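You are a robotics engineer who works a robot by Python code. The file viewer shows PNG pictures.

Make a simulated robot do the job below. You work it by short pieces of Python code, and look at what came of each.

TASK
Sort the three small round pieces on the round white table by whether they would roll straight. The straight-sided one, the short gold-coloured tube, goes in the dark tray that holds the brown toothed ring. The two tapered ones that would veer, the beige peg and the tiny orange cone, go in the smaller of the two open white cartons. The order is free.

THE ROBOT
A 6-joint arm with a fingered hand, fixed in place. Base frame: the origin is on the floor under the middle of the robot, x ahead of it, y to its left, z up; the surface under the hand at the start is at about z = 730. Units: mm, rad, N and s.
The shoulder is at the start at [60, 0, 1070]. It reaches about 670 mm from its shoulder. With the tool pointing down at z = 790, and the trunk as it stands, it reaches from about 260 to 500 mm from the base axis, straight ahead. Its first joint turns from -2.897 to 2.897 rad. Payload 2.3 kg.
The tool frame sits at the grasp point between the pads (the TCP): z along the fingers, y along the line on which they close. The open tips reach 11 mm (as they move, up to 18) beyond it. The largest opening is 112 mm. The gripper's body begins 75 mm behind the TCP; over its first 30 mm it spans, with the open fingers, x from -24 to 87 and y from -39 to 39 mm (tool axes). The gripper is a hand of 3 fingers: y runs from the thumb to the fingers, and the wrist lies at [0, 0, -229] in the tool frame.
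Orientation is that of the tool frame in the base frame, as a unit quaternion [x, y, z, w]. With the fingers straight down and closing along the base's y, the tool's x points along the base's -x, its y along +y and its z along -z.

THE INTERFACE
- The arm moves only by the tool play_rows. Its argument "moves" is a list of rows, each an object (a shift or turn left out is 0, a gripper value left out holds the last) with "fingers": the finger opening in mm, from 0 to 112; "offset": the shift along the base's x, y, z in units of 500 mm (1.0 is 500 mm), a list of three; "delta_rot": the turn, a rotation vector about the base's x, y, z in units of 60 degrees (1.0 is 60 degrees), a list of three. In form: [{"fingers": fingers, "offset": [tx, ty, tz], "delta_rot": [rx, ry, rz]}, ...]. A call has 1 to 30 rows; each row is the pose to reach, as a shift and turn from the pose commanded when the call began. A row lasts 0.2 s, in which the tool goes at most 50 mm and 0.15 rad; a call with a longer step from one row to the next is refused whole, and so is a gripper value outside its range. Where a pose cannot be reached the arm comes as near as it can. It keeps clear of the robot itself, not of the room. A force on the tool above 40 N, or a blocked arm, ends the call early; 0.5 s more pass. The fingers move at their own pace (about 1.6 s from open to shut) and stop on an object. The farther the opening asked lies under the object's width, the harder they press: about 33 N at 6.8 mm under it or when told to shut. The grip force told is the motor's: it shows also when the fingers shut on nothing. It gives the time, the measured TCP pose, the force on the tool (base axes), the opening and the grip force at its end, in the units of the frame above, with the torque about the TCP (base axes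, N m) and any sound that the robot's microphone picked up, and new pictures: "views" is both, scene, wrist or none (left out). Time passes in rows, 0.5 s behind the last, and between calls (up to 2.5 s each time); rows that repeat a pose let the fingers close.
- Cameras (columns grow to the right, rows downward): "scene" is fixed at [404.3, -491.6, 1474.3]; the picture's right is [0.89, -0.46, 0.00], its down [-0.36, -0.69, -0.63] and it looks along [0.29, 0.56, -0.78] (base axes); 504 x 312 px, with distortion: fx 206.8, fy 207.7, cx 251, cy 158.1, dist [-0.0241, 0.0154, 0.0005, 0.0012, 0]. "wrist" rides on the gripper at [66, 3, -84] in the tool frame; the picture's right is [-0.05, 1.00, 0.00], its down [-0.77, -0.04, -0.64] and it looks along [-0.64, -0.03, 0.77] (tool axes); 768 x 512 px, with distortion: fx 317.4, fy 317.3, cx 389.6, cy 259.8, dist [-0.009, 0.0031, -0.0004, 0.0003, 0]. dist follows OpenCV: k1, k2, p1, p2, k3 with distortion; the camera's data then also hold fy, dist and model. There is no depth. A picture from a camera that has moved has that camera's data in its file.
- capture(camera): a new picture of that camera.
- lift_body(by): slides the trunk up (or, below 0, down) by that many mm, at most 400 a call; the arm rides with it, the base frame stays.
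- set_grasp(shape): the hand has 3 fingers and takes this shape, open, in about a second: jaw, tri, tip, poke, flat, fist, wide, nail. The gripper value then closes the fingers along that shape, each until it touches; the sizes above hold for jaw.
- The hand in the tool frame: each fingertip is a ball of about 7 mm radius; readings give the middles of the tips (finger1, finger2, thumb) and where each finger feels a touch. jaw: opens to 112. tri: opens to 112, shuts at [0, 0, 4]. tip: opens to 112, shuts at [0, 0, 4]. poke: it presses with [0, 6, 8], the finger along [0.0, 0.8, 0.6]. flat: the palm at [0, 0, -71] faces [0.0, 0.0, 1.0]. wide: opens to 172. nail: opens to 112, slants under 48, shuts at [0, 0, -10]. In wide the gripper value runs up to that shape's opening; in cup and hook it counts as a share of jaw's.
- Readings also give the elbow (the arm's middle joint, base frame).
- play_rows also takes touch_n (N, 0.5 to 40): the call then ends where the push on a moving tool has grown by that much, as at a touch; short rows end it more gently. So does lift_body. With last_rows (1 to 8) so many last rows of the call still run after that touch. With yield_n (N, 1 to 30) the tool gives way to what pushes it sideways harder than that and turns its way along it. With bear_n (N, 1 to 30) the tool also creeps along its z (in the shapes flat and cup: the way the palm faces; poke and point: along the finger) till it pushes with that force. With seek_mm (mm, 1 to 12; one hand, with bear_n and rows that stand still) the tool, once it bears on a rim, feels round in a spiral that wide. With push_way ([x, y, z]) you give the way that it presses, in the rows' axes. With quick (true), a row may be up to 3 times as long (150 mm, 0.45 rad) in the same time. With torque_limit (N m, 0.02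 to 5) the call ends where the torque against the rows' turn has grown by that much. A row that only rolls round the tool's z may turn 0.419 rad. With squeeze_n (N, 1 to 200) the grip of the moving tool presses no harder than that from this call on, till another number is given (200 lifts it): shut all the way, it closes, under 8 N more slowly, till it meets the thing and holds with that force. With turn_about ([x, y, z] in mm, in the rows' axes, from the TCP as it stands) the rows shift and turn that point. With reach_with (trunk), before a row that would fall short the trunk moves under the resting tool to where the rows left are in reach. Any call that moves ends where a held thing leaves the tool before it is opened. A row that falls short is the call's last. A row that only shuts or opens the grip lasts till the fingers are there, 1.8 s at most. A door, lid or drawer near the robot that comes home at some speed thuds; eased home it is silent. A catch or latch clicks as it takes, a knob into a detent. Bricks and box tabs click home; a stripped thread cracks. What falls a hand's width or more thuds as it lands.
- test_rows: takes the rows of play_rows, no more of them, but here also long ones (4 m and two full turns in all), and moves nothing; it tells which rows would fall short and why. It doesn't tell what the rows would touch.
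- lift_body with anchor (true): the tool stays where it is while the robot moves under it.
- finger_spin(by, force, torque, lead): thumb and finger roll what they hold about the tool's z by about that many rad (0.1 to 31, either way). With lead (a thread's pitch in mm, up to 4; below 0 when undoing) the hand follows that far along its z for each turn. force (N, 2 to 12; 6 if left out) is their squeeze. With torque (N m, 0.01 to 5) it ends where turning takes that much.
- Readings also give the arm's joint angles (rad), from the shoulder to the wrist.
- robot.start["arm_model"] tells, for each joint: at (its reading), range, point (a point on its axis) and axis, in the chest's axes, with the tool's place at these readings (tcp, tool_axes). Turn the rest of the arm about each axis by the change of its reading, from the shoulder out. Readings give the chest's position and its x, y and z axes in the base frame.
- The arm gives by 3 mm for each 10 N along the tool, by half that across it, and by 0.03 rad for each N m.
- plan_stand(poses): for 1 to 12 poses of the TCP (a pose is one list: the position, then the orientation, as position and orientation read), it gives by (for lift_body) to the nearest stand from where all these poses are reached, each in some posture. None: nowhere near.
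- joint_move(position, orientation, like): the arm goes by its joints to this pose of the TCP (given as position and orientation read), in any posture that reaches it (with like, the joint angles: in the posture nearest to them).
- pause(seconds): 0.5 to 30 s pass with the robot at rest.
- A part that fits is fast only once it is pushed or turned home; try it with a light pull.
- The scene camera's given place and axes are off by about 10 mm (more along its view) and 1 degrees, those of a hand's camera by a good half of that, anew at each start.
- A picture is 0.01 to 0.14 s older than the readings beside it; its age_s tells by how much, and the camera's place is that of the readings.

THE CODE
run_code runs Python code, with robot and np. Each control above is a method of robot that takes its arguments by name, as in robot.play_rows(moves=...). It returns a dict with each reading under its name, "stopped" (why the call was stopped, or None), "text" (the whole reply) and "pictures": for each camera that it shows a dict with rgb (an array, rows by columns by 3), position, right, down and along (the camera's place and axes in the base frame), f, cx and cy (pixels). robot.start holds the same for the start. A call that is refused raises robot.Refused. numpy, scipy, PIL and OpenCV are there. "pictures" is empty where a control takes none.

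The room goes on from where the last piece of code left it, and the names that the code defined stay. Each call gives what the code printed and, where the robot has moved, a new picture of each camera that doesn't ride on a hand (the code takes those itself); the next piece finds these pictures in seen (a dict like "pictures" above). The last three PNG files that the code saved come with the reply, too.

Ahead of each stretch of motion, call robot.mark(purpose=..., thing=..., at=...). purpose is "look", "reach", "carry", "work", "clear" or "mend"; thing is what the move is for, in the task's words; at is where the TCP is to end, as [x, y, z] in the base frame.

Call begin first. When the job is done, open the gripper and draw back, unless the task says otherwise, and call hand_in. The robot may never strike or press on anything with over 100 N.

Request:
begin()

```text
The code runs in /workdir/runs/start0.
time: 0.0
position: [248.4, 113.2, 1090.2]
orientation: [0.0, 1.0, -0.001, 0.0]
wrist_force: [-0.7, -0.5, 0.7]
ft_torque: [-0.03, 0.02, 0.02]
opening: 112.1
gripper_force: 0.1
shape: jaw
fingertips: [[9.9, 61.8, 5.2], [-10.1, 61.2, 5.4], [-0.2, -62.8, 3.1]]
joint angles: [-0.532, -0.098, 0.0, 1.721, -0.579, 1.838, -1.62]
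elbow: [69.7, 8.0, 1297.9]
trunk travel left (down, up): [-425.0, 165.0]
chest position: [-0.0, 1.2, 1070.8]
chest axes: [[1.0, 0.0004, 0.0009], [-0.0004, 1.0, -0.0014], [-0.0009, 0.0014, 1.0]]
at 0 s; pictures: scene
```

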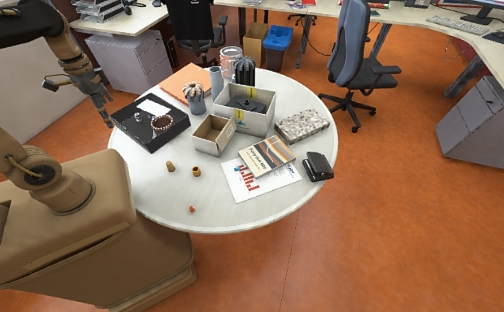

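```python
from PIL import Image
print(robot.start.keys())
print(robot.start['arm_model'])
s=robot.capture(camera='scene'); w=robot.capture(camera='wrist')
print(s['text']); print(w['text'])
S=s['pictures']['scene']; W=w['pictures']['wrist']
for P in (S,W): print({k:v for k,v in P.items() if k!='rgb'})
Image.fromarray(S['rgb']).crop((90,40,350,240)).resize((1300,1000),Image.LANCZOS).save('s0.png')
Image.fromarray(W['rgb']).resize((1536,1024),Image.LANCZOS).save('w0.png')
```

```text
dict_keys(['stopped', 'text', 'time', 'position', 'orientation', 'wrist_force', 'ft_torque', 'opening', 'gripper_force', 'shape', 'fingertips', 'joint angles', 'elbow', 'trunk travel left (down, up)', 'chest position', 'chest axes', 'pictures', 'arm_model'])
{'at': [-0.53233, -0.09809, 0.0, 1.72072, -0.5798, 1.83818, -1.61897], 'range': [[-2.86234, 2.86234], [-1.46608, 2.05949], [0.0, 0.0], [0.03491, 2.56563], [-2.86234, 2.86234], [-2.86234, 2.86234], [-3.00197, 3.00197]], 'point': [[60.8, -1.3, -141.2], [60.9, -1.5, 0.1], [55.2, -5.1, 68.4], [67.5, 1.9, 230.7], [127.1, 36.9, 257.1], [250.6, 109.7, 249.7], [250.6, 109.9, 179.7]], 'axis': [[-0.0009, 0.0014, -1.0], [-0.5076, 0.8616, 0.0017], [0.0, 0.0, 0.0], [-0.5076, 0.8616, 0.0017], [0.8604, 0.507, -0.0519], [0.041, 0.8659, -0.4986], [-0.0009, 0.0019, -1.0]], 'slides': [False, False, False, False, False, False, False], 'tcp': [250.4, 110.2, 20.9], 'tool_axes': [[-1.0, -0.0003, 0.0009], [-0.0003, 1.0, 0.0019], [-0.0009, 0.0019, -1.0]]}
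taken
taken
{'position': array([ 404.3, -491.6, 1474.3]), 'right': array([ 0.8883, -0.4593,  0.    ]), 'down': array([-0.3573, -0.691 , -0.6284]), 'along': array([ 0.2886,  0.5582, -0.7779]), 'f': 206.8, 'cx': 251.0, 'cy': 158.1, 'fy': 207.7, 'dist': array([-0.0241,  0.0154,  0.0005,  0.0012,  0.    ]), 'model': 'radial', 'age_s': 0.097}
{'position': array([ 181.6,  116.1, 1173.1]), 'right': array([ 0.046 ,  0.9989, -0.0012]), 'down': array([ 0.7708, -0.0348,  0.6362]), 'along': array([ 0.6355, -0.0302, -0.7716]), 'f': 317.4, 'cx': 389.6, 'cy': 259.8, 'fy': 317.3, 'dist': array([-0.009 ,  0.0031, -0.0004,  0.0003,  0.    ]), 'model': 'radial', 'age_s': 0.102}
at 0 s; pictures: s0.png, w0.png
```

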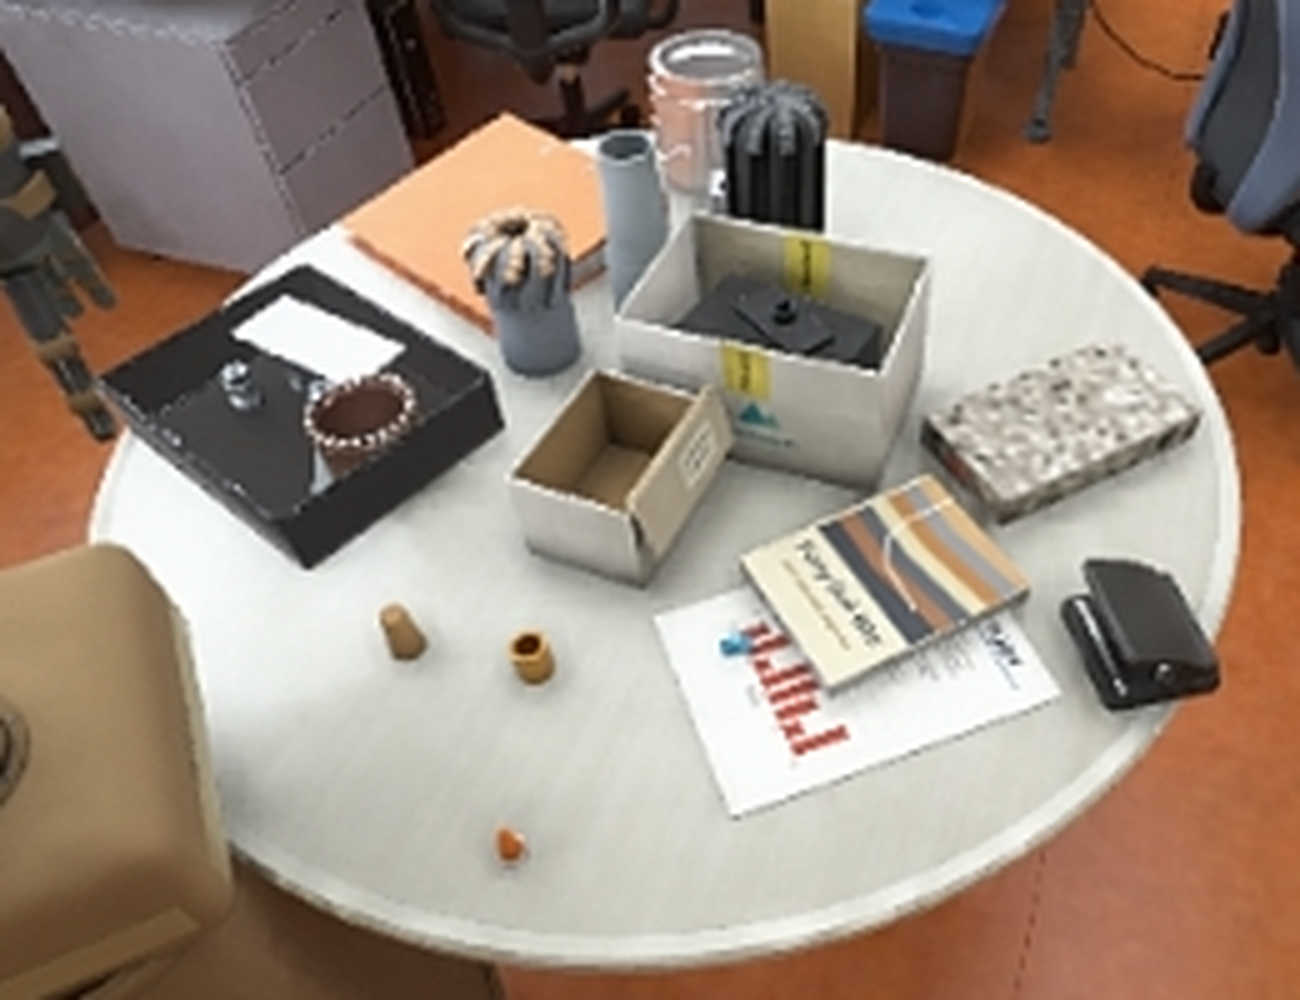

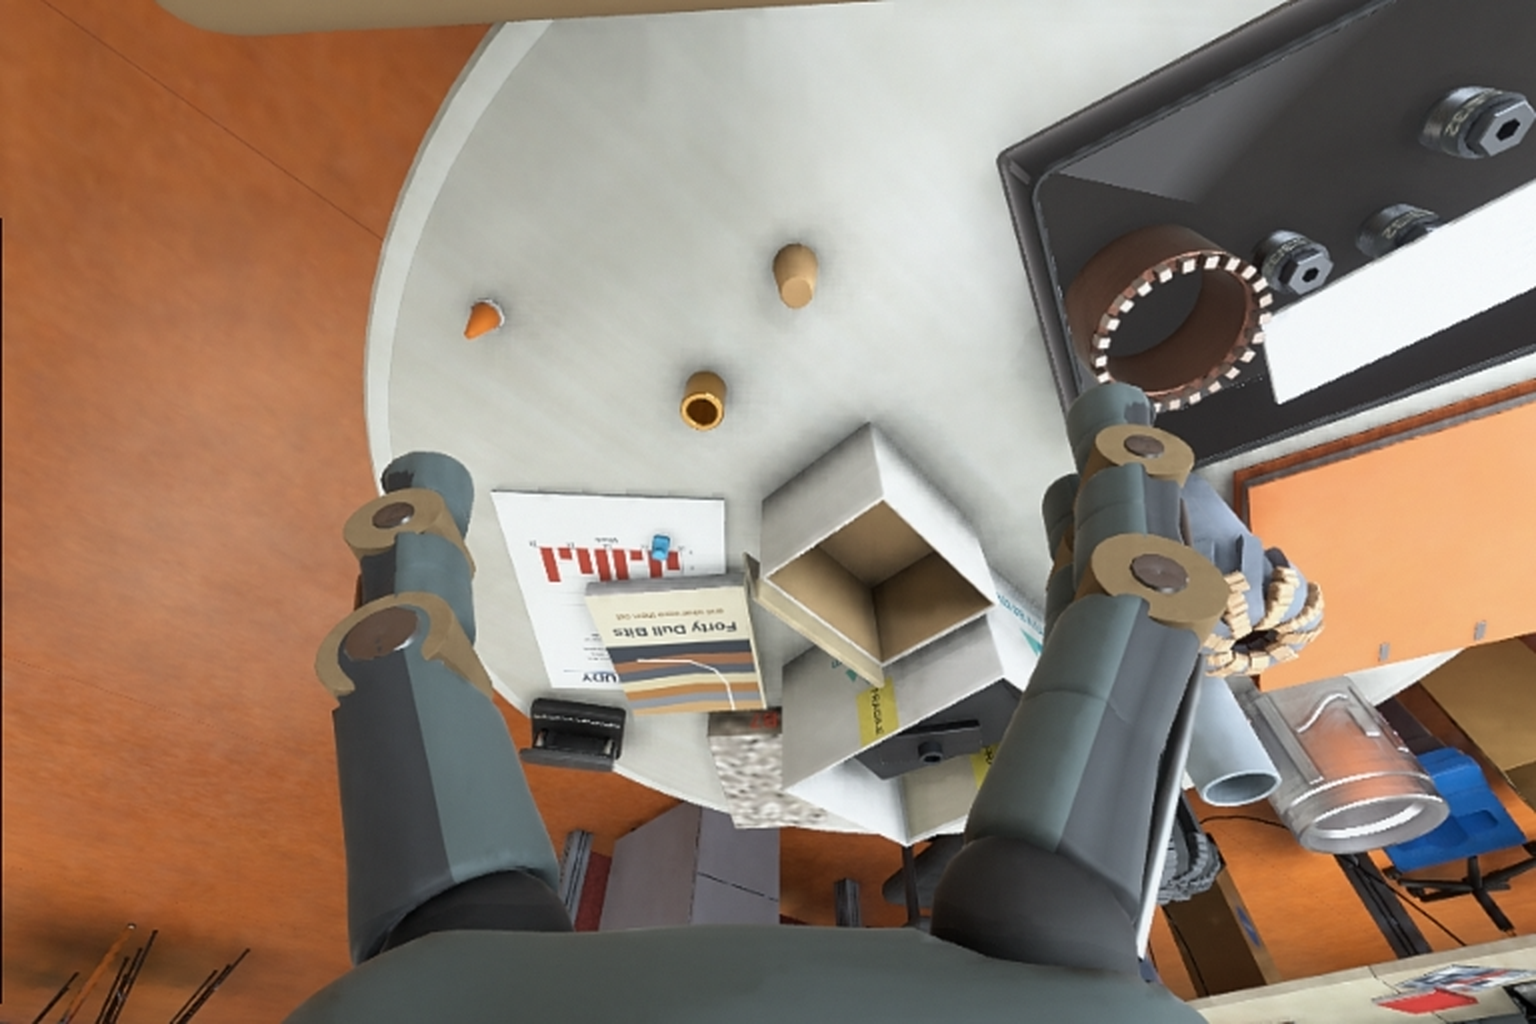

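```python
import cv2
from scipy.spatial.transform import Rotation as R
def K(P): return np.array([[P['f'],0,P['cx']],[0,P['fy'],P['cy']],[0,0,1.]])
def Rm(P): return np.array([P['right'],P['down'],P['along']]).T
def ray(P,u,v):
    n=cv2.undistortPoints(np.array([[[u,v]]],float),K(P),np.array(P['dist']))[0,0]
    d=Rm(P)@np.array([n[0],n[1],1]); return d/np.linalg.norm(d)
def onz(P,u,v,z):
    d=ray(P,u,v); o=np.array(P['position']); return o+d*(z-o[2])/d[2]
def proj(P,X):
    X=np.atleast_2d(np.array(X,float)); c=(X-P['position'])@Rm(P)
    return cv2.projectPoints(c,np.zeros(3),np.zeros(3),K(P),np.array(P['dist']))[0][:,0]
def tri(obs):
    A=np.zeros((3,3));b=np.zeros(3)
    for P,u,v in obs:
        d=ray(P,u,v);M=np.eye(3)-np.outer(d,d);A+=M;b+=M@P['position']
    X=np.linalg.solve(A,b)
    return X,[np.round(proj(P,X)[0]-[u,v],1) for P,u,v in obs]
from PIL import ImageDraw
def zoom(P,box,k,name=None,step=10,pts=None):
    im=Image.fromarray(P['rgb']).crop(box).resize(((box[2]-box[0])*k,(box[3]-box[1])*k),Image.BICUBIC)
    d=ImageDraw.Draw(im)
    for u in range((box[0]//step+1)*step,box[2],step):
        x=(u-box[0]+.5)*k; d.line([x,0,x,8],fill='red'); d.text((x+2,8),str(u),fill='red')
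    for v in range((box[1]//step+1)*step,box[3],step):
        y=(v-box[1]+.5)*k; d.line([0,y,8,y],fill='red'); d.text((10,y-4),str(v),fill='red')
    if pts is not None:
        for u,v in pts:
            x=(u-box[0]+.5)*k;y=(v-box[1]+.5)*k; d.ellipse([x-1.5,y-1.5,x+1.5,y+1.5],fill='lime')
    if name: im.save(name)
    return im
zoom(S,(150,150,220,220),14,'a.png',5)
zoom(W,(220,110,420,225),7,'b.png')
zoom(W,(480,0,768,260),5,'c.png',20)
```

```text
at 0 s; pictures: a.png, b.png, c.png
```

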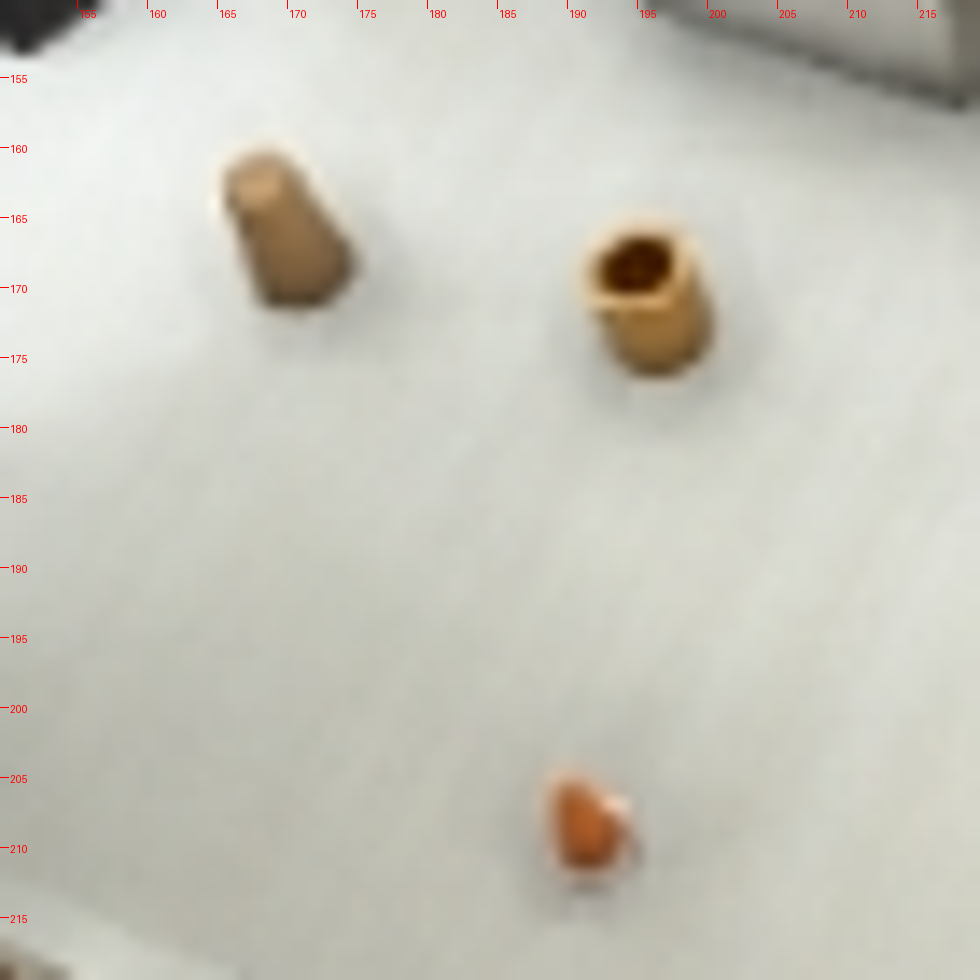

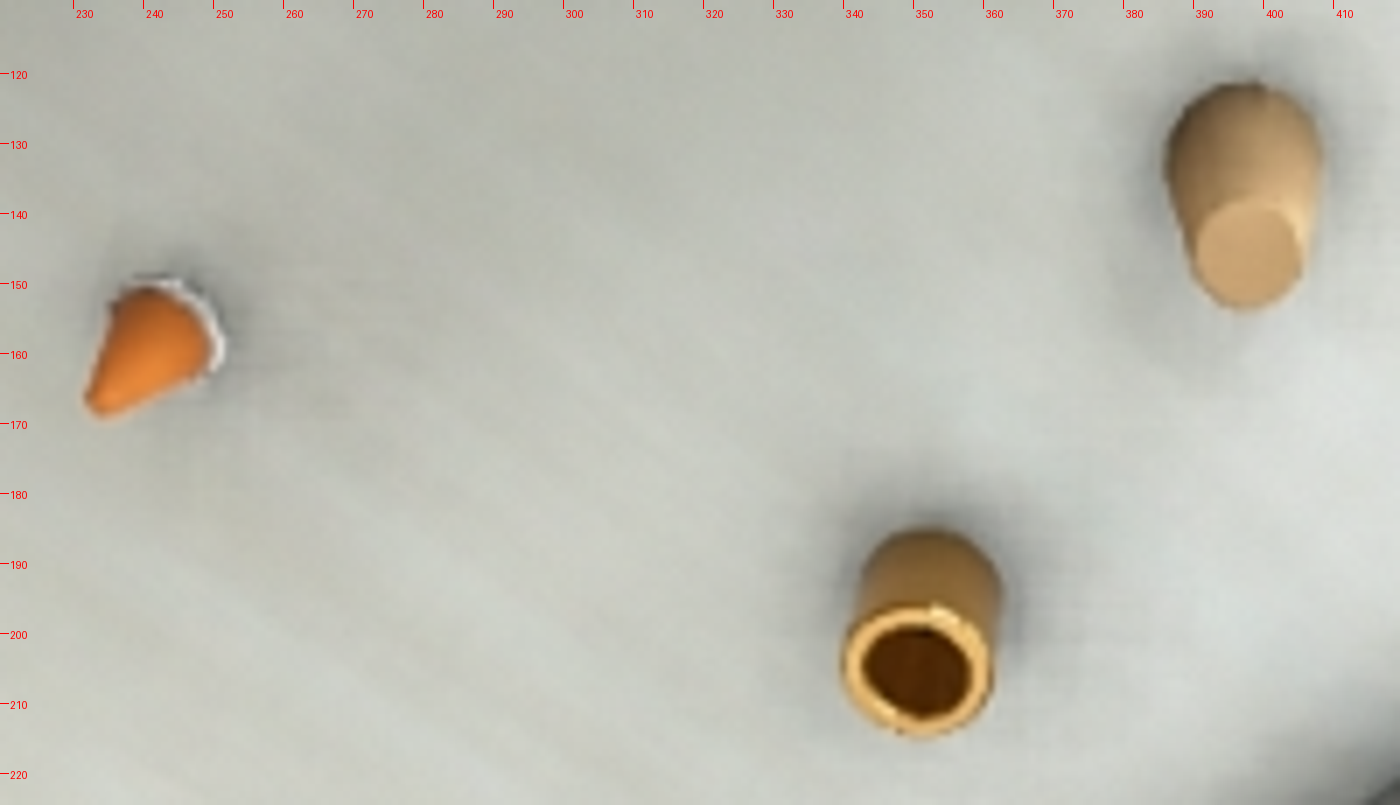

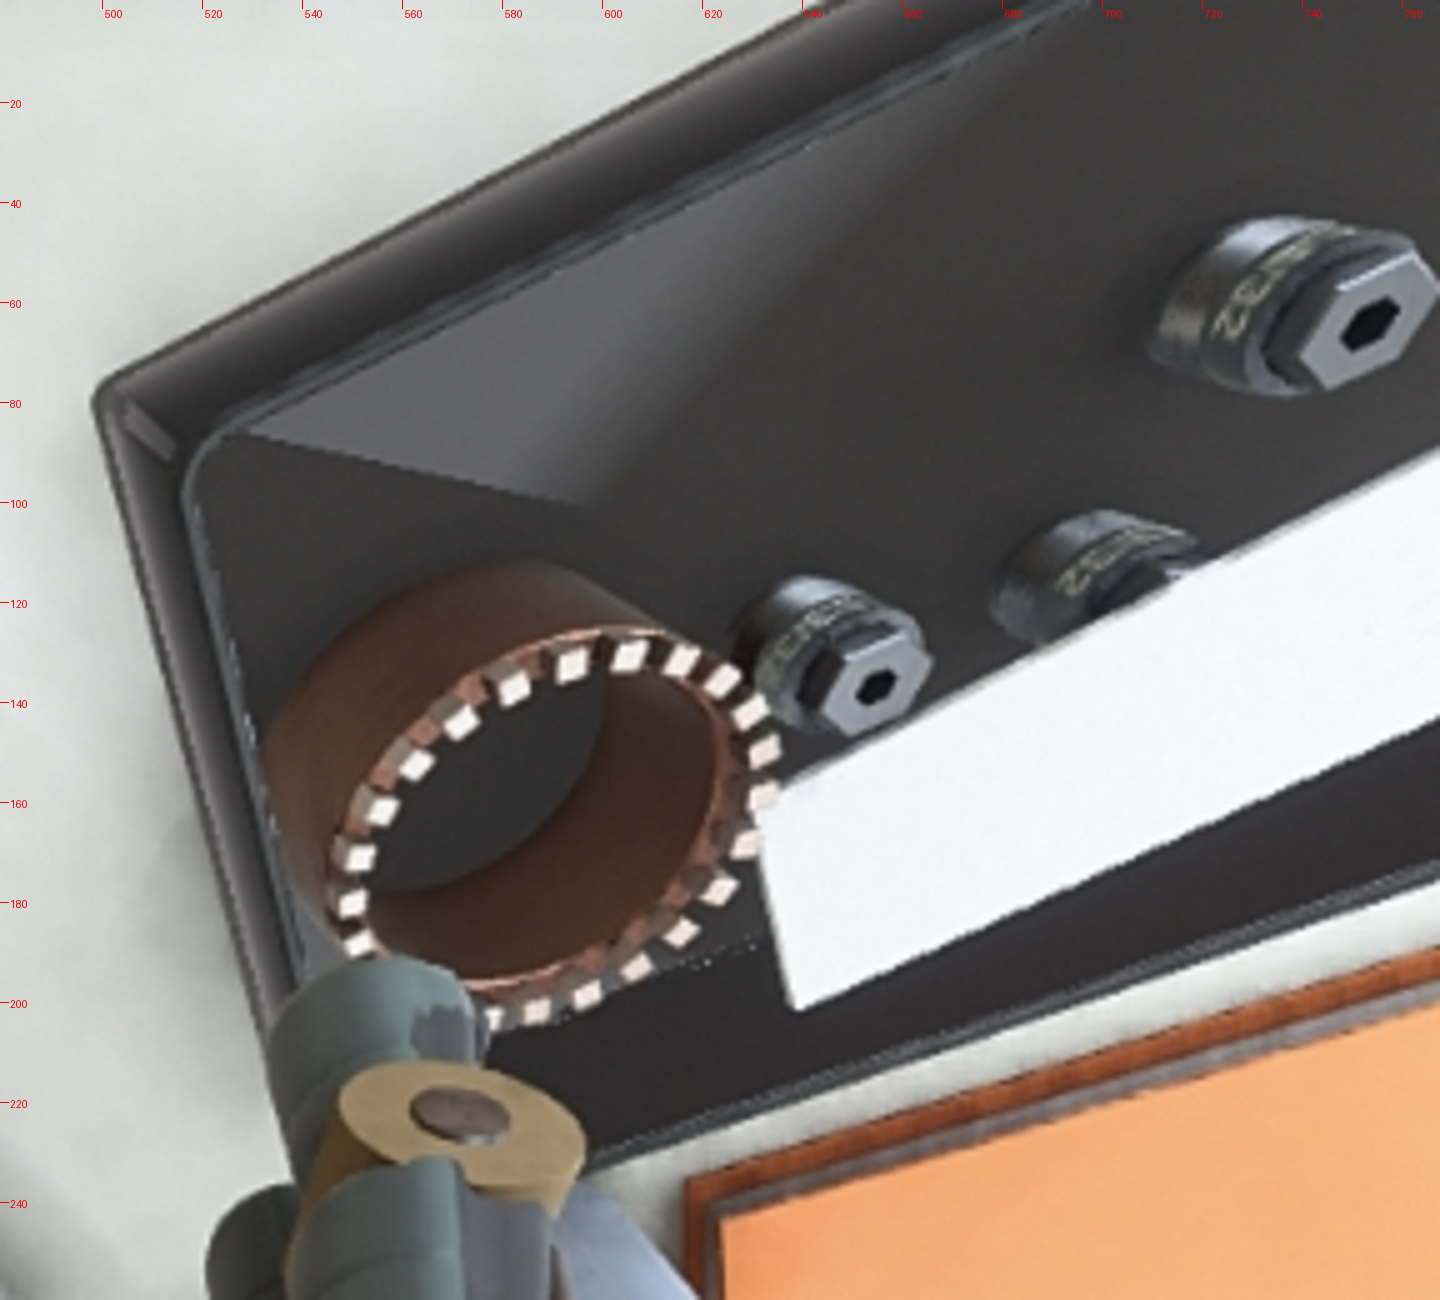

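```python
for n,a,b in [('peg top',(167.9,162.5),(398,145.7)),('tube top',(194.9,168.4),(350.6,205.3)),('cone tip',(189.9,205.8),(233.8,167.3)),
 ('peg base',(171,168.2),(397.3,132.7)),('tube base',(196.5,172.8),(352.6,193.8)),('cone base',(192,209.7),(243,157))]:
    X,e=tri([(S,*a),(W,*b)]); print(n,X.round(1),e, 'W@730',onz(W,*b,730).round(1),'S@730',onz(S,*a,730).round(1))
zoom(S,(100,80,200,160),12,'a.png',5)
zoom(S,(180,75,285,165),12,'b.png',5)
zoom(W,(360,200,520,360),7,'c.png',10)
```

```text
peg top [328.1 124.4 796.7] [array([-1.9,  2.3]), array([4.4, 9.1])] W@730 [340.7 120.  730. ] S@730 [331.2 194.2 730. ]
tube top [418.1  55.5 779.2] [array([-1.9,  2.8]), array([4.8, 8.5])] W@730 [431.8  42.1 730. ] S@730 [431.2 105.2 730. ]
cone tip [351.8 -92.4 777.7] [array([-2.1,  2.2]), array([5. , 7.1])] W@730 [ 361.1 -120.9  730. ] S@730 [358.1 -59.8 730. ]
peg base [327.4 124.8 755.5] [array([-2.1,  2.4]), array([4.5, 9.6])] W@730 [323.  119.5 730. ] S@730 [336.1 155.6 730. ]
tube base [417.5  55.8 747. ] [array([-2. ,  2.8]), array([4.7, 8.5])] W@730 [411.9  47.7 730. ] S@730 [430.1  79.1 730. ]
cone base [351.7 -92.1 744. ] [array([-2.1,  2.2]), array([4.8, 7.1])] W@730 [ 346.5 -102.2  730. ] S@730 [360.5 -79.4 730. ]
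at 0 s; pictures: a.png, b.png, c.png
```

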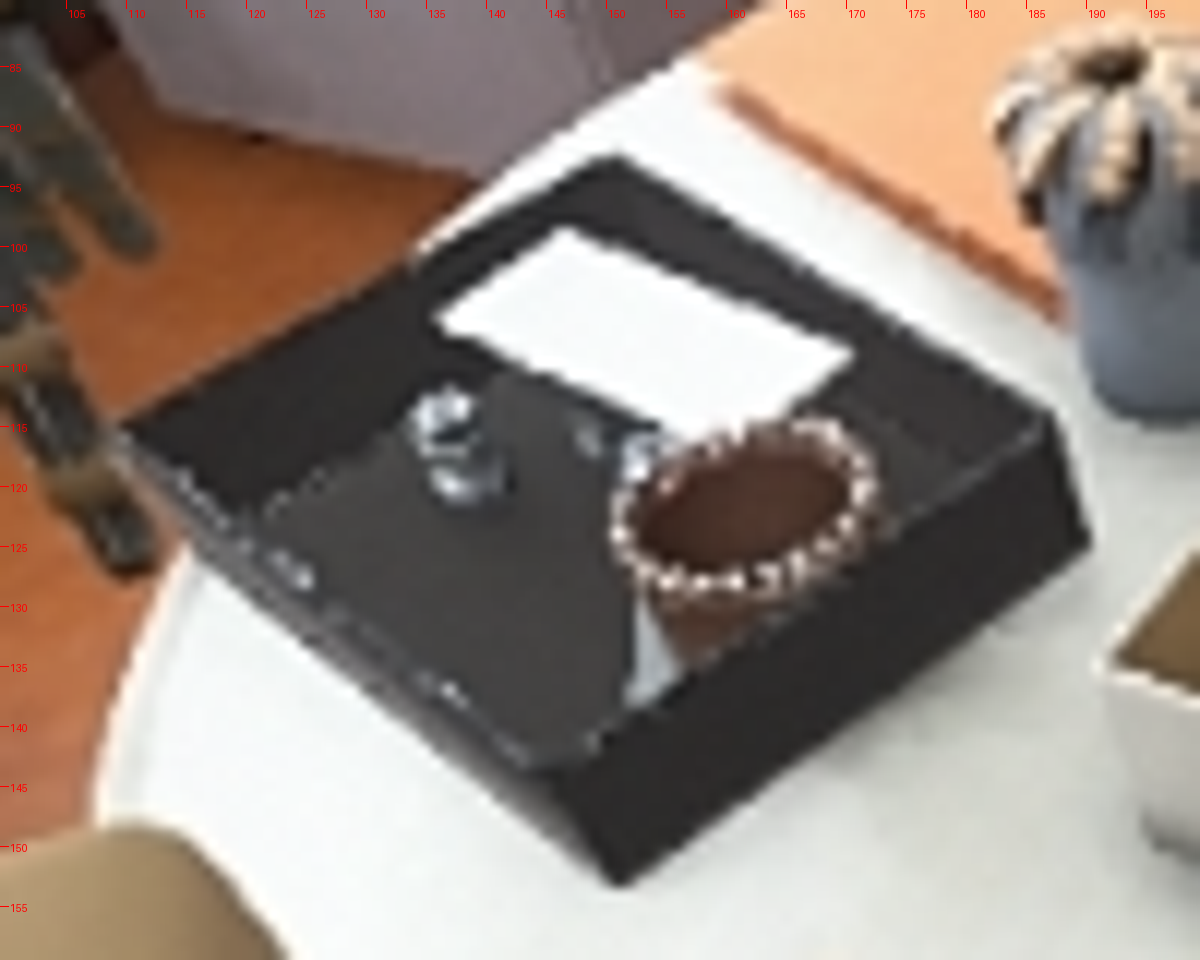

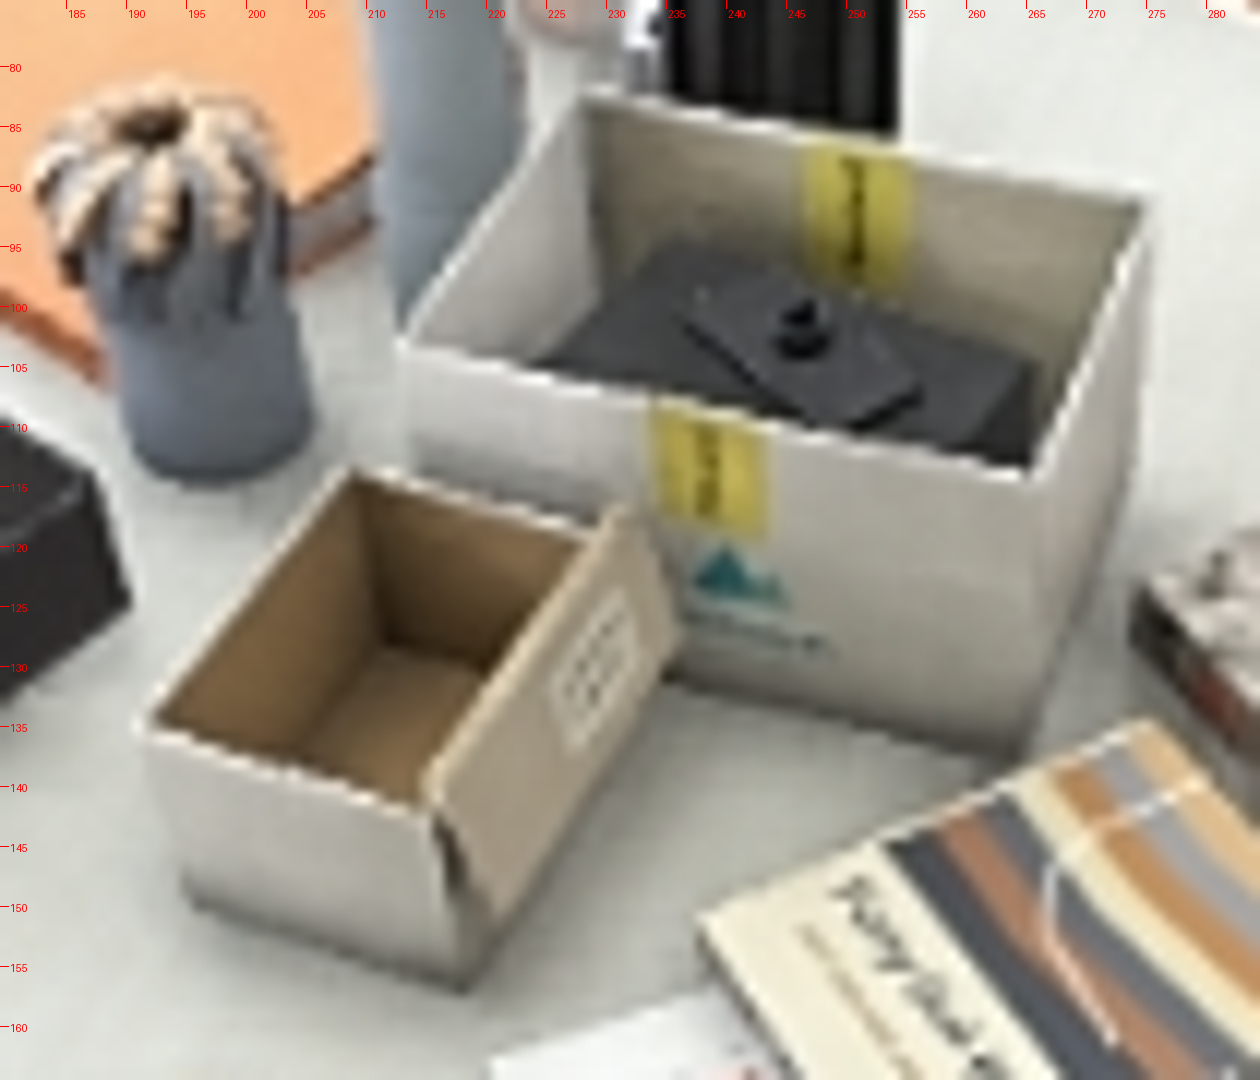

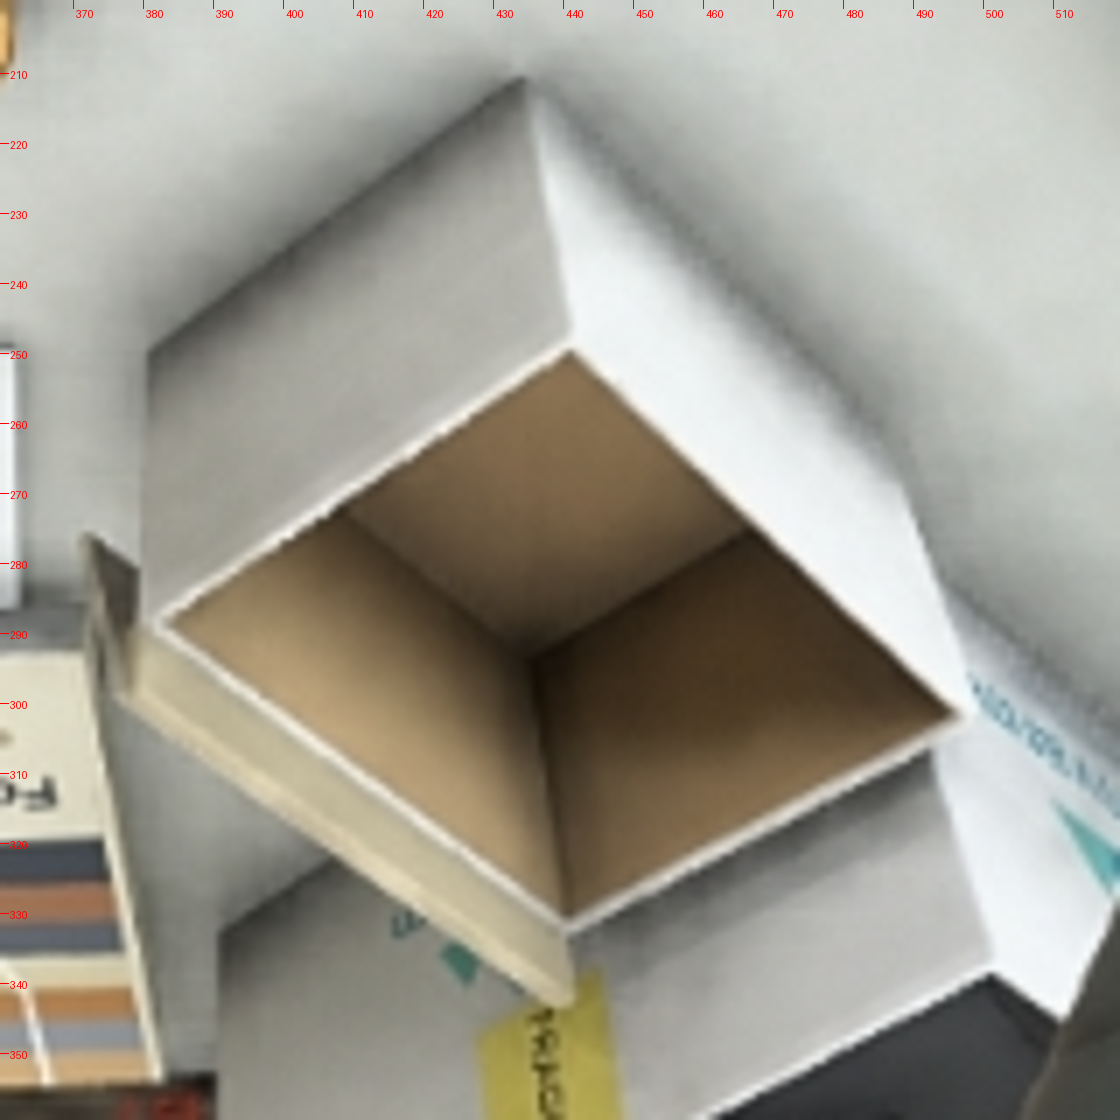

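```python
from scipy.optimize import least_squares
st=robot.start
def pose(r): return np.array(r['position'],float), R.from_quat(r['orientation'])
p0,R0=pose(st)
views={'S':(S,None),'W0':(W,(p0,R0))}
obs={
'pegT':{'S':(167.9,162.5),'W0':(398,145.7)},'tubeT':{'S':(194.9,168.4),'W0':(350.6,205.3)},'coneT':{'S':(189.9,205.8),'W0':(233.8,167.3)},
'pegB':{'S':(171,168.2),'W0':(397.3,132.7)},'tubeB':{'S':(196.5,172.8),'W0':(352.6,193.8)},'coneB':{'S':(192,209.7),'W0':(243,157)},
'cA':{'S':(191.3,134.7),'W0':(441.2,248.5)},'cB':{'S':(215.3,142.3),'W0':(381.3,289)},'cC':{'W0':(440.7,332.5)},'cD':{'S':(208.6,113.3),'W0':(497.5,301.7)},
'cAb':{'S':(195,149.6),'W0':(434.6,210.5)},'cBb':{'S':(218,157),'W0':(380.7,250)},
'flapN':{'S':(215,139),'W0':(377.5,299.5)},'flapF':{'S':(231,116.7),'W0':(440.5,343)},
'bA':{'S':(213,103),'W0':(501,338)},'bB':{'S':(265.4,114),'W0':(391.5,395)},'bBb':{'S':(264.5,137.7),'W0':(390.7,333)},
'trb':{'S':(151.3,153.3),'W0':(498,79)},'trT':{'S':(144,143.5),'W0':(518,91)},'ring':{'S':(161.3,121.7),'W0':(591,167)},
'pap1':{'S':(221,162.8),'W0':(362,249)},'pap2':{'S':(237,203.3),'W0':(246,245)},
}
ontable=['pegB','tubeB','coneB','cAb','cBb','bBb','pap1','pap2']
vert=[('pegT','pegB'),('tubeT','tubeB'),('coneT','coneB'),('cA','cAb'),('cB','cBb'),('bB','bBb')]
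level=[('cA','cB'),('cA','cC'),('cA','cD'),('bA','bB'),('flapN','flapF')]
def corr(P,ps,x):
    Q=dict(P)
    if ps is None: dt=x[0:3]; dR=R.from_rotvec(x[3:6])
    else: dt=ps[1].apply(x[6:9]); dR=R.from_rotvec(ps[1].apply(x[9:12]))
    Q['position']=P['position']+dt
    for k in('right','down','along'): Q[k]=dR.apply(P[k])
    return Q
known=[]  # (view, X, uv, sigma)
def BA(zsig=3,z0=730,verbose=True):
    names=list(obs)
    X0=[]
    for n in names:
        o=[(views[v][0],*uv) for v,uv in obs[n].items()]
        X0.append(tri(o)[0] if len(o)>1 else onz(*o[0],800))
    x0=np.r_[np.zeros(12),z0,np.ravel(X0)]
    def f(x):
        X=dict(zip(names,x[13:].reshape(-1,3))); C={v:corr(*views[v],x) for v in views}
        r=[x[0:3]/10,x[3:6]/.015,x[6:9]/5,x[9:12]/.01,[(x[12]-z0)/zsig]]
        for n in names:
            for v,uv in obs[n].items(): r.append((proj(C[v],X[n])[0]-uv)/(.6 if v=='S' else 1.))
        for v,XX,uv,sg in known: r.append((proj(C[v],XX)[0]-uv)/sg)
        for n in ontable: r.append([(X[n][2]-x[12])/1.])
        for a,b in vert: r.append((X[a]-X[b])[:2]/1.)
        for a,b in level: r.append([(X[a]-X[b])[2]/1.])
        return np.concatenate(r)
    s=least_squares(f,x0,loss='soft_l1',x_scale=np.r_[[10]*3,[.01]*3,[5]*3,[.01]*3,3,[5]*(len(x0)-13)])
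    x=s.x; X=dict(zip(names,x[13:].reshape(-1,3))); C={v:corr(*views[v],x) for v in views}
    cov=np.linalg.inv(s.jac.T@s.jac); sd=np.sqrt(np.diag(cov))
    if verbose:
        print('cost',s.cost,'S',x[:3].round(1),np.degrees(x[3:6]).round(2),'W',x[6:9].round(1),np.degrees(x[9:12]).round(2),'z',x[12].round(1),sd[12].round(1))
        for i,n in enumerate(names): print(n,X[n].round(1),'sd',sd[13+3*i:16+3*i].round(1),{v:(proj(C[v],X[n])[0]-uv).round(1).tolist() for v,uv in obs[n].items()})
    return x,X,C
x,X,C=BA()
tips=[p0+R0.apply(t) for t in st['fingertips']]
print(proj(C['W0'],tips),proj(W,tips),proj(C['S'],tips),proj(S,tips))
zoom(W,(160,180,620,300),3,'a.png',20,pts=proj(C['W0'],tips))
zoom(S,(80,70,140,140),12,'b.png',5,pts=proj(C['S'],tips))
```

```text
cost 8.118753778694556 S [ -2.1  -3.9 -13.7] [-0.7   0.33 -0.08] W [-0.5  0.9 -2.5] [-0.02 -0.93 -0.16] z 729.9 2.9
pegT [332.7 121.1 776.1] sd [6.2 5.7 4.4] {'S': [-0.0, -0.2], 'W0': [0.0, -0.2]}
tubeT [423.5  48.6 764.5] sd [6.8 5.8 4. ] {'S': [-0.1, 0.0], 'W0': [0.1, 0.0]}
coneT [ 356.4 -103.1  765.7] sd [6.3 5.9 3.9] {'S': [0.1, -0.2], 'W0': [-0.0, -0.1]}
pegB [332.5 121.2 730.1] sd [6.2 5.7 3.1] {'S': [0.2, 0.6], 'W0': [0.2, 0.2]}
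tubeB [423.4  48.7 730. ] sd [6.8 5.8 3.1] {'S': [0.0, 0.3], 'W0': [0.2, 0.1]}
coneB [ 356.5 -103.   730.1] sd [6.4 5.9 3.1] {'S': [0.2, 0.1], 'W0': [0.0, -0.3]}
cA [460.7 177.6 827.1] sd [7.  6.2 3.2] {'S': [-0.5, 0.0], 'W0': [0.3, -0.3]}
cB [538.   87.7 827.2] sd [7.7 6.2 3.2] {'S': [-0.1, 0.1], 'W0': [-0.6, -0.1]}
cC [654.1 188.3 827.1] sd [10.4  7.1  3.4] {'W0': [-0.0, -0.0]}
cD [576.6 275.7 827. ] sd [8.7 7.3 3.3] {'S': [-0.2, -0.0], 'W0': [-0.1, 0.2]}
cAb [460.2 177.8 729.8] sd [7.1 6.3 3.1] {'S': [0.4, -0.0], 'W0': [-0.3, 0.5]}
cBb [537.9  87.3 729.9] sd [7.8 6.3 3.1] {'S': [0.2, 0.1], 'W0': [1.0, 0.0]}
flapN [538.6  83.5 849. ] sd [7.4 6.1 3.6] {'S': [0.0, 0.3], 'W0': [0.2, 0.1]}
flapF [654.1 184.7 848.9] sd [9.1 7.  3.6] {'S': [-0.1, -0.7], 'W0': [-0.3, -0.2]}
bA [605.6 273.5 876.9] sd [8.5 7.3 3.6] {'S': [-0.2, -0.0], 'W0': [-0.1, 0.2]}
bB [781.5  94.7 877. ] sd [11.1  7.3  3.6] {'S': [0.6, 0.1], 'W0': [0.0, -0.2]}
bBb [781.6  94.6 730.1] sd [11.1  7.4  3.1] {'S': [-0.2, 0.2], 'W0': [0.5, -0.2]}
trb [271.8 247.5 731.9] sd [6.4 6.7 6.6] {'S': [-0.1, 0.1], 'W0': [0.1, 0.1]}
trT [269.3 249.5 803.1] sd [6.1 6.6 6.7] {'S': [0.3, -0.7], 'W0': [-0.2, -0.3]}
ring [364.2 365.5 792.6] sd [7.3 8.5 6.3] {'S': [0.0, -0.1], 'W0': [-0.1, -0.1]}
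pap1 [535.4  51.9 729.8] sd [8.  6.4 3.1] {'S': [-0.4, 0.1], 'W0': [-0.0, 0.5]}
pap2 [ 517.3 -154.6  729.6] sd [7.9 6.7 3.1] {'S': [-0.3, -0.3], 'W0': [-0.5, 0.5]}
[[573.41246403 205.25720806]
 [553.60695487 252.18199563]
 [210.1255523  246.77885088]] [[579.83159398 215.51810539]
 [559.54274179 262.48631268]
 [211.29102333 257.75238386]] [[100.45136516  99.27201789]
 [107.65815677  97.55843977]
 [106.55392758 122.64283426]] [[103.24611298 106.84118805]
 [110.32032063 105.12461104]
 [109.22101092 130.31040679]]
at 0 s; pictures: a.png, b.png
```

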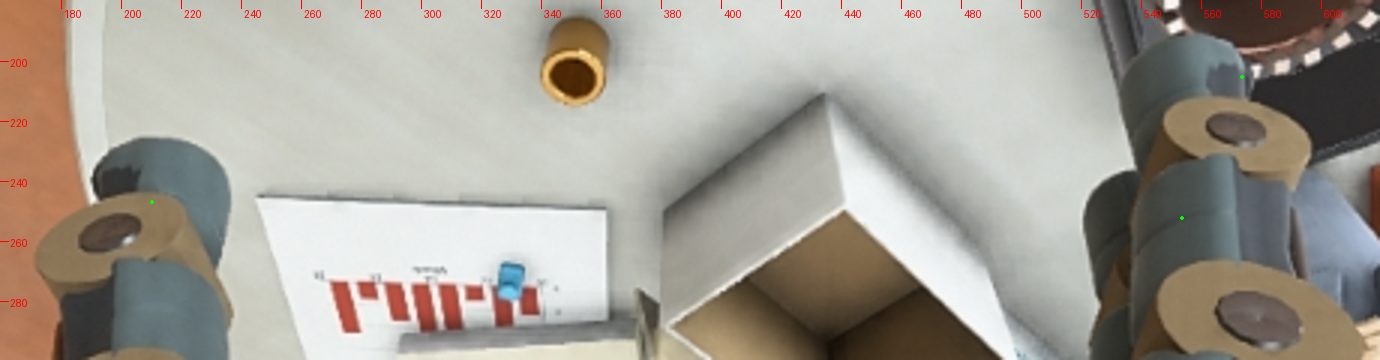

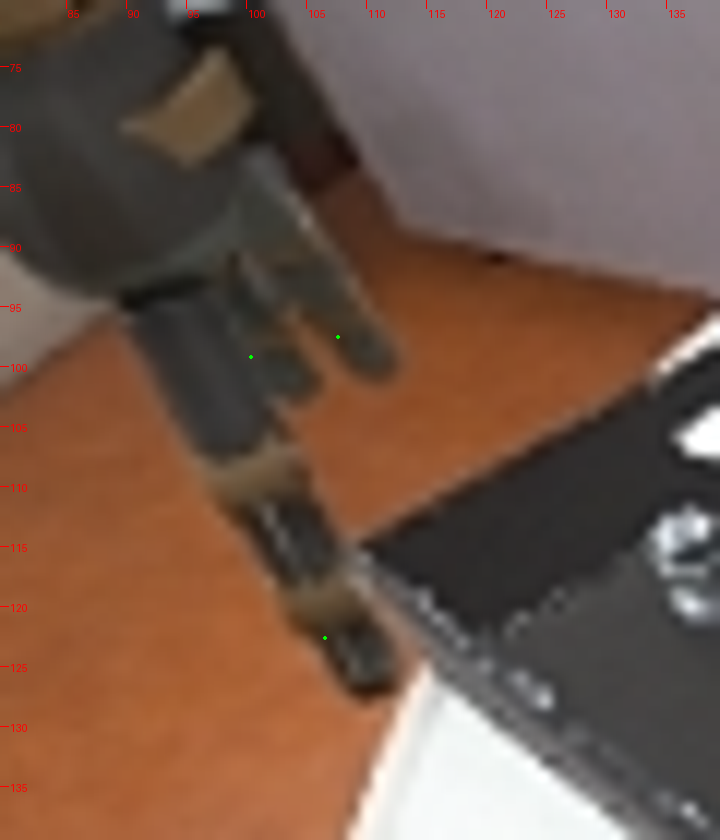

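```python
known=[('S',tips[0],np.array((103.5,100.3)),1.),('S',tips[1],np.array((110.3,98.8)),1.),('S',tips[2],np.array((109.5,125.)),1.)]
x,X,C=BA()
print(proj(C['W0'],tips))
for n,uv,z in [('tr near-left top',(109,115.5),800),('tr far-left',(150.5,92.5),800),('tr far-right',(187,114),800),('tr near right',(144,143.5),800),('nut',(138,119),740),('drill top',(192,85),900),('drill base',(197.5,109),730)]:
    print(n,onz(C['S'],*uv,z).round())
for n,uv,z in [('nut1',(730,60),740),('nut2',(695,115),740),('nut3',(641,128),740),('white c',(630,158),790),('white c',(638,201),790)]:
    print(n,onz(C['W0'],*uv,z).round())
zoom(W,(160,180,620,420),3,'a.png',20,pts=proj(C['W0'],tips))
```

```text
cost 9.65319814193398 S [-4.2 -2.2 -5.9] [-0.87  0.43  0.04] W [ 4.3  3.3 -6.2] [-0.11 -0.85 -0.31] z 730.7 3.0
pegT [327.9 124.6 777.9] sd [3.6 5.1 4.3] {'S': [0.0, -0.2], 'W0': [0.1, -0.2]}
tubeT [419.3  52.1 765.8] sd [4.3 5.4 4. ] {'S': [-0.1, 0.0], 'W0': [0.1, 0.0]}
coneT [ 352.2 -100.5  767.1] sd [4.4 5.7 3.9] {'S': [0.2, -0.2], 'W0': [-0.1, -0.1]}
pegB [327.8 124.8 730.9] sd [3.6 5.2 3.1] {'S': [0.3, 0.6], 'W0': [0.1, 0.1]}
tubeB [419.3  52.1 730.8] sd [4.3 5.4 3.1] {'S': [0.1, 0.4], 'W0': [0.2, 0.1]}
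coneB [ 352.2 -100.4  730.9] sd [4.4 5.7 3.1] {'S': [0.3, 0.1], 'W0': [0.1, -0.4]}
cA [456.6 181.7 828.7] sd [4.3 5.5 3.2] {'S': [-0.5, 0.1], 'W0': [0.4, -0.3]}
cB [534.4  91.5 828.8] sd [5.  5.8 3.2] {'S': [-0.1, 0.1], 'W0': [-0.5, -0.0]}
cC [650.5 192.8 828.7] sd [7.3 6.6 3.3] {'W0': [0.0, 0.0]}
cD [572.9 280.5 828.6] sd [5.6 6.5 3.3] {'S': [-0.2, -0.0], 'W0': [-0.1, 0.2]}
cAb [456.1 182.  730.6] sd [4.3 5.6 3.1] {'S': [0.4, -0.0], 'W0': [-0.4, 0.4]}
cBb [534.3  91.2 730.7] sd [5.  5.9 3.1] {'S': [0.2, 0.1], 'W0': [1.0, 0.0]}
flapN [535.   87.3 850.5] sd [4.8 5.8 3.5] {'S': [0.0, 0.4], 'W0': [0.3, 0.1]}
flapF [650.9 189.2 850.4] sd [6.  6.6 3.6] {'S': [-0.1, -0.7], 'W0': [-0.3, -0.2]}
bA [602.3 278.5 878.5] sd [5.5 6.5 3.4] {'S': [-0.1, 0.0], 'W0': [-0.0, 0.2]}
bB [779.1  99.2 878.6] sd [7.7 7.2 3.4] {'S': [0.5, 0.2], 'W0': [0.1, -0.0]}
bBb [779.3  99.  730.8] sd [7.7 7.2 3.2] {'S': [-0.3, 0.2], 'W0': [0.4, -0.1]}
trb [266.4 251.5 733.4] sd [3.6 6.  6.6] {'S': [-0.1, 0.1], 'W0': [0.0, 0.1]}
trT [263.9 253.2 805.4] sd [3.5 6.  6.6] {'S': [0.3, -0.7], 'W0': [-0.2, -0.3]}
ring [359.2 370.3 794.2] sd [4.6 7.4 6.2] {'S': [0.1, -0.2], 'W0': [-0.1, -0.1]}
pap1 [531.9  55.7 730.5] sd [5.5 6.  3.1] {'S': [-0.4, 0.1], 'W0': [-0.0, 0.6]}
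pap2 [ 514.1 -151.9  730.3] sd [5.9 6.6 3.2] {'S': [-0.4, -0.3], 'W0': [-0.5, 0.5]}
[[556.02494219 212.93470452]
 [538.9308115  256.77720527]
 [212.05128348 251.45518783]]
tr near-left top [137. 528. 800.]
tr far-left [357. 628. 800.]
tr far-right [485. 359. 800.]
tr near right [261. 256. 800.]
nut [250. 517. 740.]
drill top [555. 429. 900.]
drill base [558. 462. 730.]
nut1 [256. 522. 740.]
nut2 [317. 516. 740.]
nut3 [331. 453. 740.]
white c [351. 418. 790.]
white c [415. 457. 790.]
at 0 s; pictures: a.png
```

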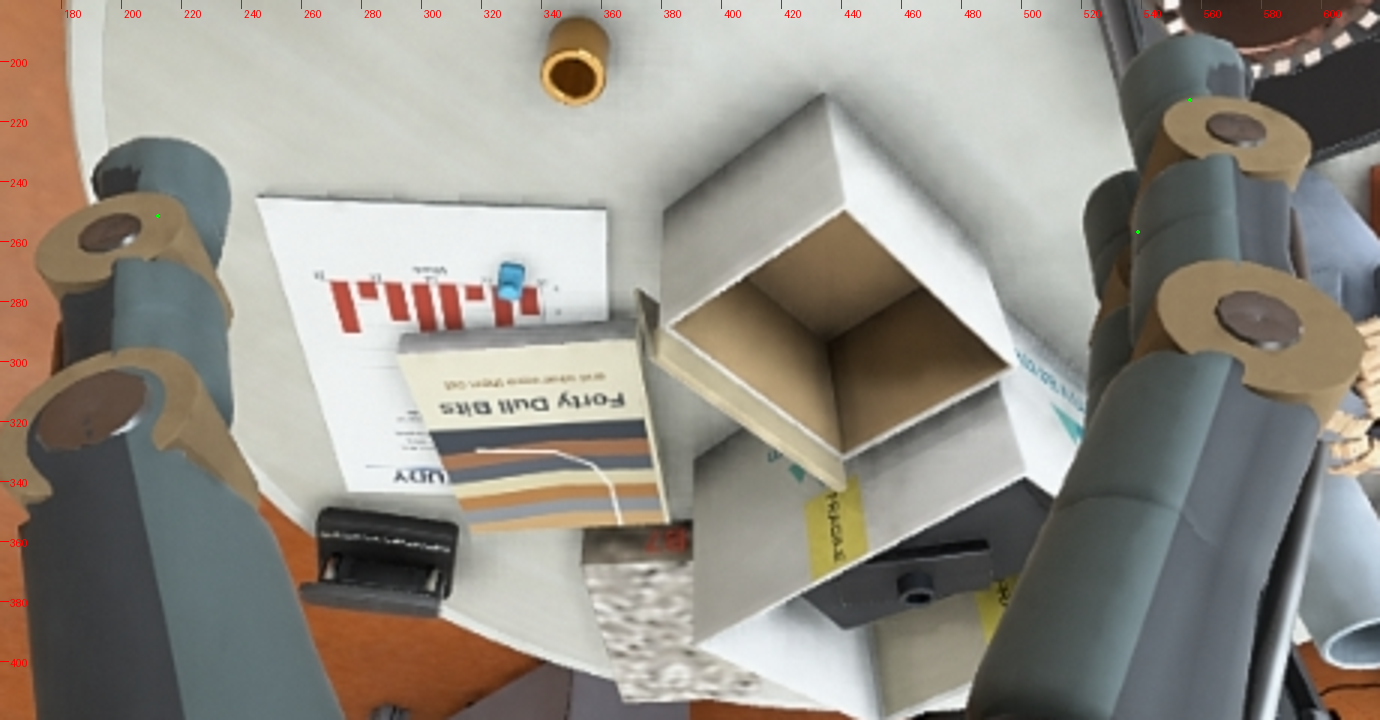

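```python
def ori(az,tilt=0):
    a,t=np.radians([az,tilt]); e=np.array([np.cos(a),np.sin(a),0]); up=np.array([0,0,1.])
    z=np.sin(t)*e-np.cos(t)*up; xx=np.cos(t)*e+np.sin(t)*up
    return R.from_matrix(np.array([xx,np.cross(z,xx),z]).T)
def row(p,Rr,pc,Rc,f=None):
    d={'offset':((np.array(p,float)-pc)/500).tolist(),'delta_rot':((Rr*Rc.inv()).as_rotvec()/(np.pi/3)).tolist()}
    if f is not None: d['fingers']=float(f)
    return d
def cframe():
    eu=(X['cD']-X['cA']+X['cC']-X['cB']); eu[2]=0; L=np.linalg.norm(eu)/2; eu/=2*L
    ev=np.array([eu[1],-eu[0],0]); Wd=((X['cB']-X['cA']+X['cC']-X['cD'])@ev)/2
    c=(X['cA']+X['cB']+X['cC']+X['cD'])/4
    return c-eu*L/2-ev*Wd/2,eu,ev,L,Wd
cA,eu,ev,L,Wd=cframe(); print(cA,eu,L,Wd,np.degrees(np.arctan2(eu[1],eu[0])))
def cpt(u,v,z): p=cA+eu*u+ev*v; p[2]=z; return p
poses={'cone':([352,-100,748],ori(70)),'far':(cpt(95,56,752),ori(35,30)),'farup':(cpt(85,56,870),ori(35,30)),'peg':([328,125,762],ori(35)),
'near':(cpt(58,56,765),ori(35,20)),'nearup':(cpt(58,56,880),ori(35,20)),'tube':([419,52,755],ori(35)),'tray':([262,365,760],ori(25)),'trayup':([262,365,860],ori(25))}
for n,(p,Rr) in poses.items():
    wr=np.array(p)+Rr.apply([0,0,-229])
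    print(n,np.round(p),'wrist',wr.round(),'r',np.hypot(wr[0]-61,wr[1]).round())
    print('   ',robot.test_rows(moves=[row(p,Rr,p0,R0)])['text'])
print(robot.plan_stand(poses=[list(map(float,p))+Rr.as_quat().tolist() for p,Rr in poses.values()])['text'])
zoom(S,(0,0,160,220),6,'a.png',10)
```

```text
[456.94238845 181.36401433 828.7090329 ] [0.75790625 0.65236349 0.        ] 153.34915735566906 118.09722880888793 40.72003653145376
cone [ 352 -100  748] wrist [ 352. -100.  977.] r 308.0
    every row is in reach
fingertips at the last pose, as now bent (base frame): [[415.0, -113.0, 744.0], [408.0, -132.0, 744.0], [294.0, -79.0, 745.0]]
far [565. 201. 752.] wrist [472. 135. 950.] r 432.0
    would fall short: row 1 (row 1: the arm is stretched; short by 9.0 mm and 0.052 rad; the last pose is in reach with the trunk moved by -50.0 mm; with reach_with the robot looks for a place from which the rows are in reach)
fingertips at the last pose, as now bent (base frame): [[611.0, 155.0, 753.0], [597.0, 146.0, 743.0], [532.0, 253.0, 749.0]]
farup [558. 194. 870.] wrist [ 464.  129. 1068.] r 423.0
    every row is in reach
fingertips at the last pose, as now bent (base frame): [[604.0, 149.0, 871.0], [589.0, 139.0, 861.0], [525.0, 246.0, 867.0]]
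peg [328 125 762] wrist [328. 125. 991.] r 295.0
    every row is in reach
fingertips at the last pose, as now bent (base frame): [[373.0, 79.0, 758.0], [356.0, 67.0, 758.0], [293.0, 176.0, 759.0]]
near [537. 177. 765.] wrist [473. 132. 980.] r 433.0
    every row is in reach
fingertips at the last pose, as now bent (base frame): [[583.0, 131.0, 764.0], [568.0, 121.0, 758.0], [503.0, 228.0, 762.0]]
nearup [537. 177. 880.] wrist [ 473.  132. 1095.] r 433.0
    every row is in reach
fingertips at the last pose, as now bent (base frame): [[583.0, 131.0, 879.0], [568.0, 121.0, 873.0], [503.0, 228.0, 877.0]]
tube [419  52 755] wrist [419.  52. 984.] r 362.0
    every row is in reach
fingertips at the last pose, as now bent (base frame): [[464.0, 6.0, 751.0], [447.0, -6.0, 751.0], [384.0, 103.0, 752.0]]
tray [262 365 760] wrist [262. 365. 989.] r 417.0
    every row is in reach
fingertips at the last pose, as now bent (base frame): [[298.0, 312.0, 756.0], [280.0, 304.0, 756.0], [236.0, 421.0, 757.0]]
trayup [262 365 860] wrist [ 262.  365. 1089.] r 417.0
    every row is in reach
fingertips at the last pose, as now bent (base frame): [[298.0, 312.0, 856.0], [280.0, 304.0, 856.0], [236.0, 421.0, 857.0]]
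by: None
at 0 s; pictures: scene, a.png
```

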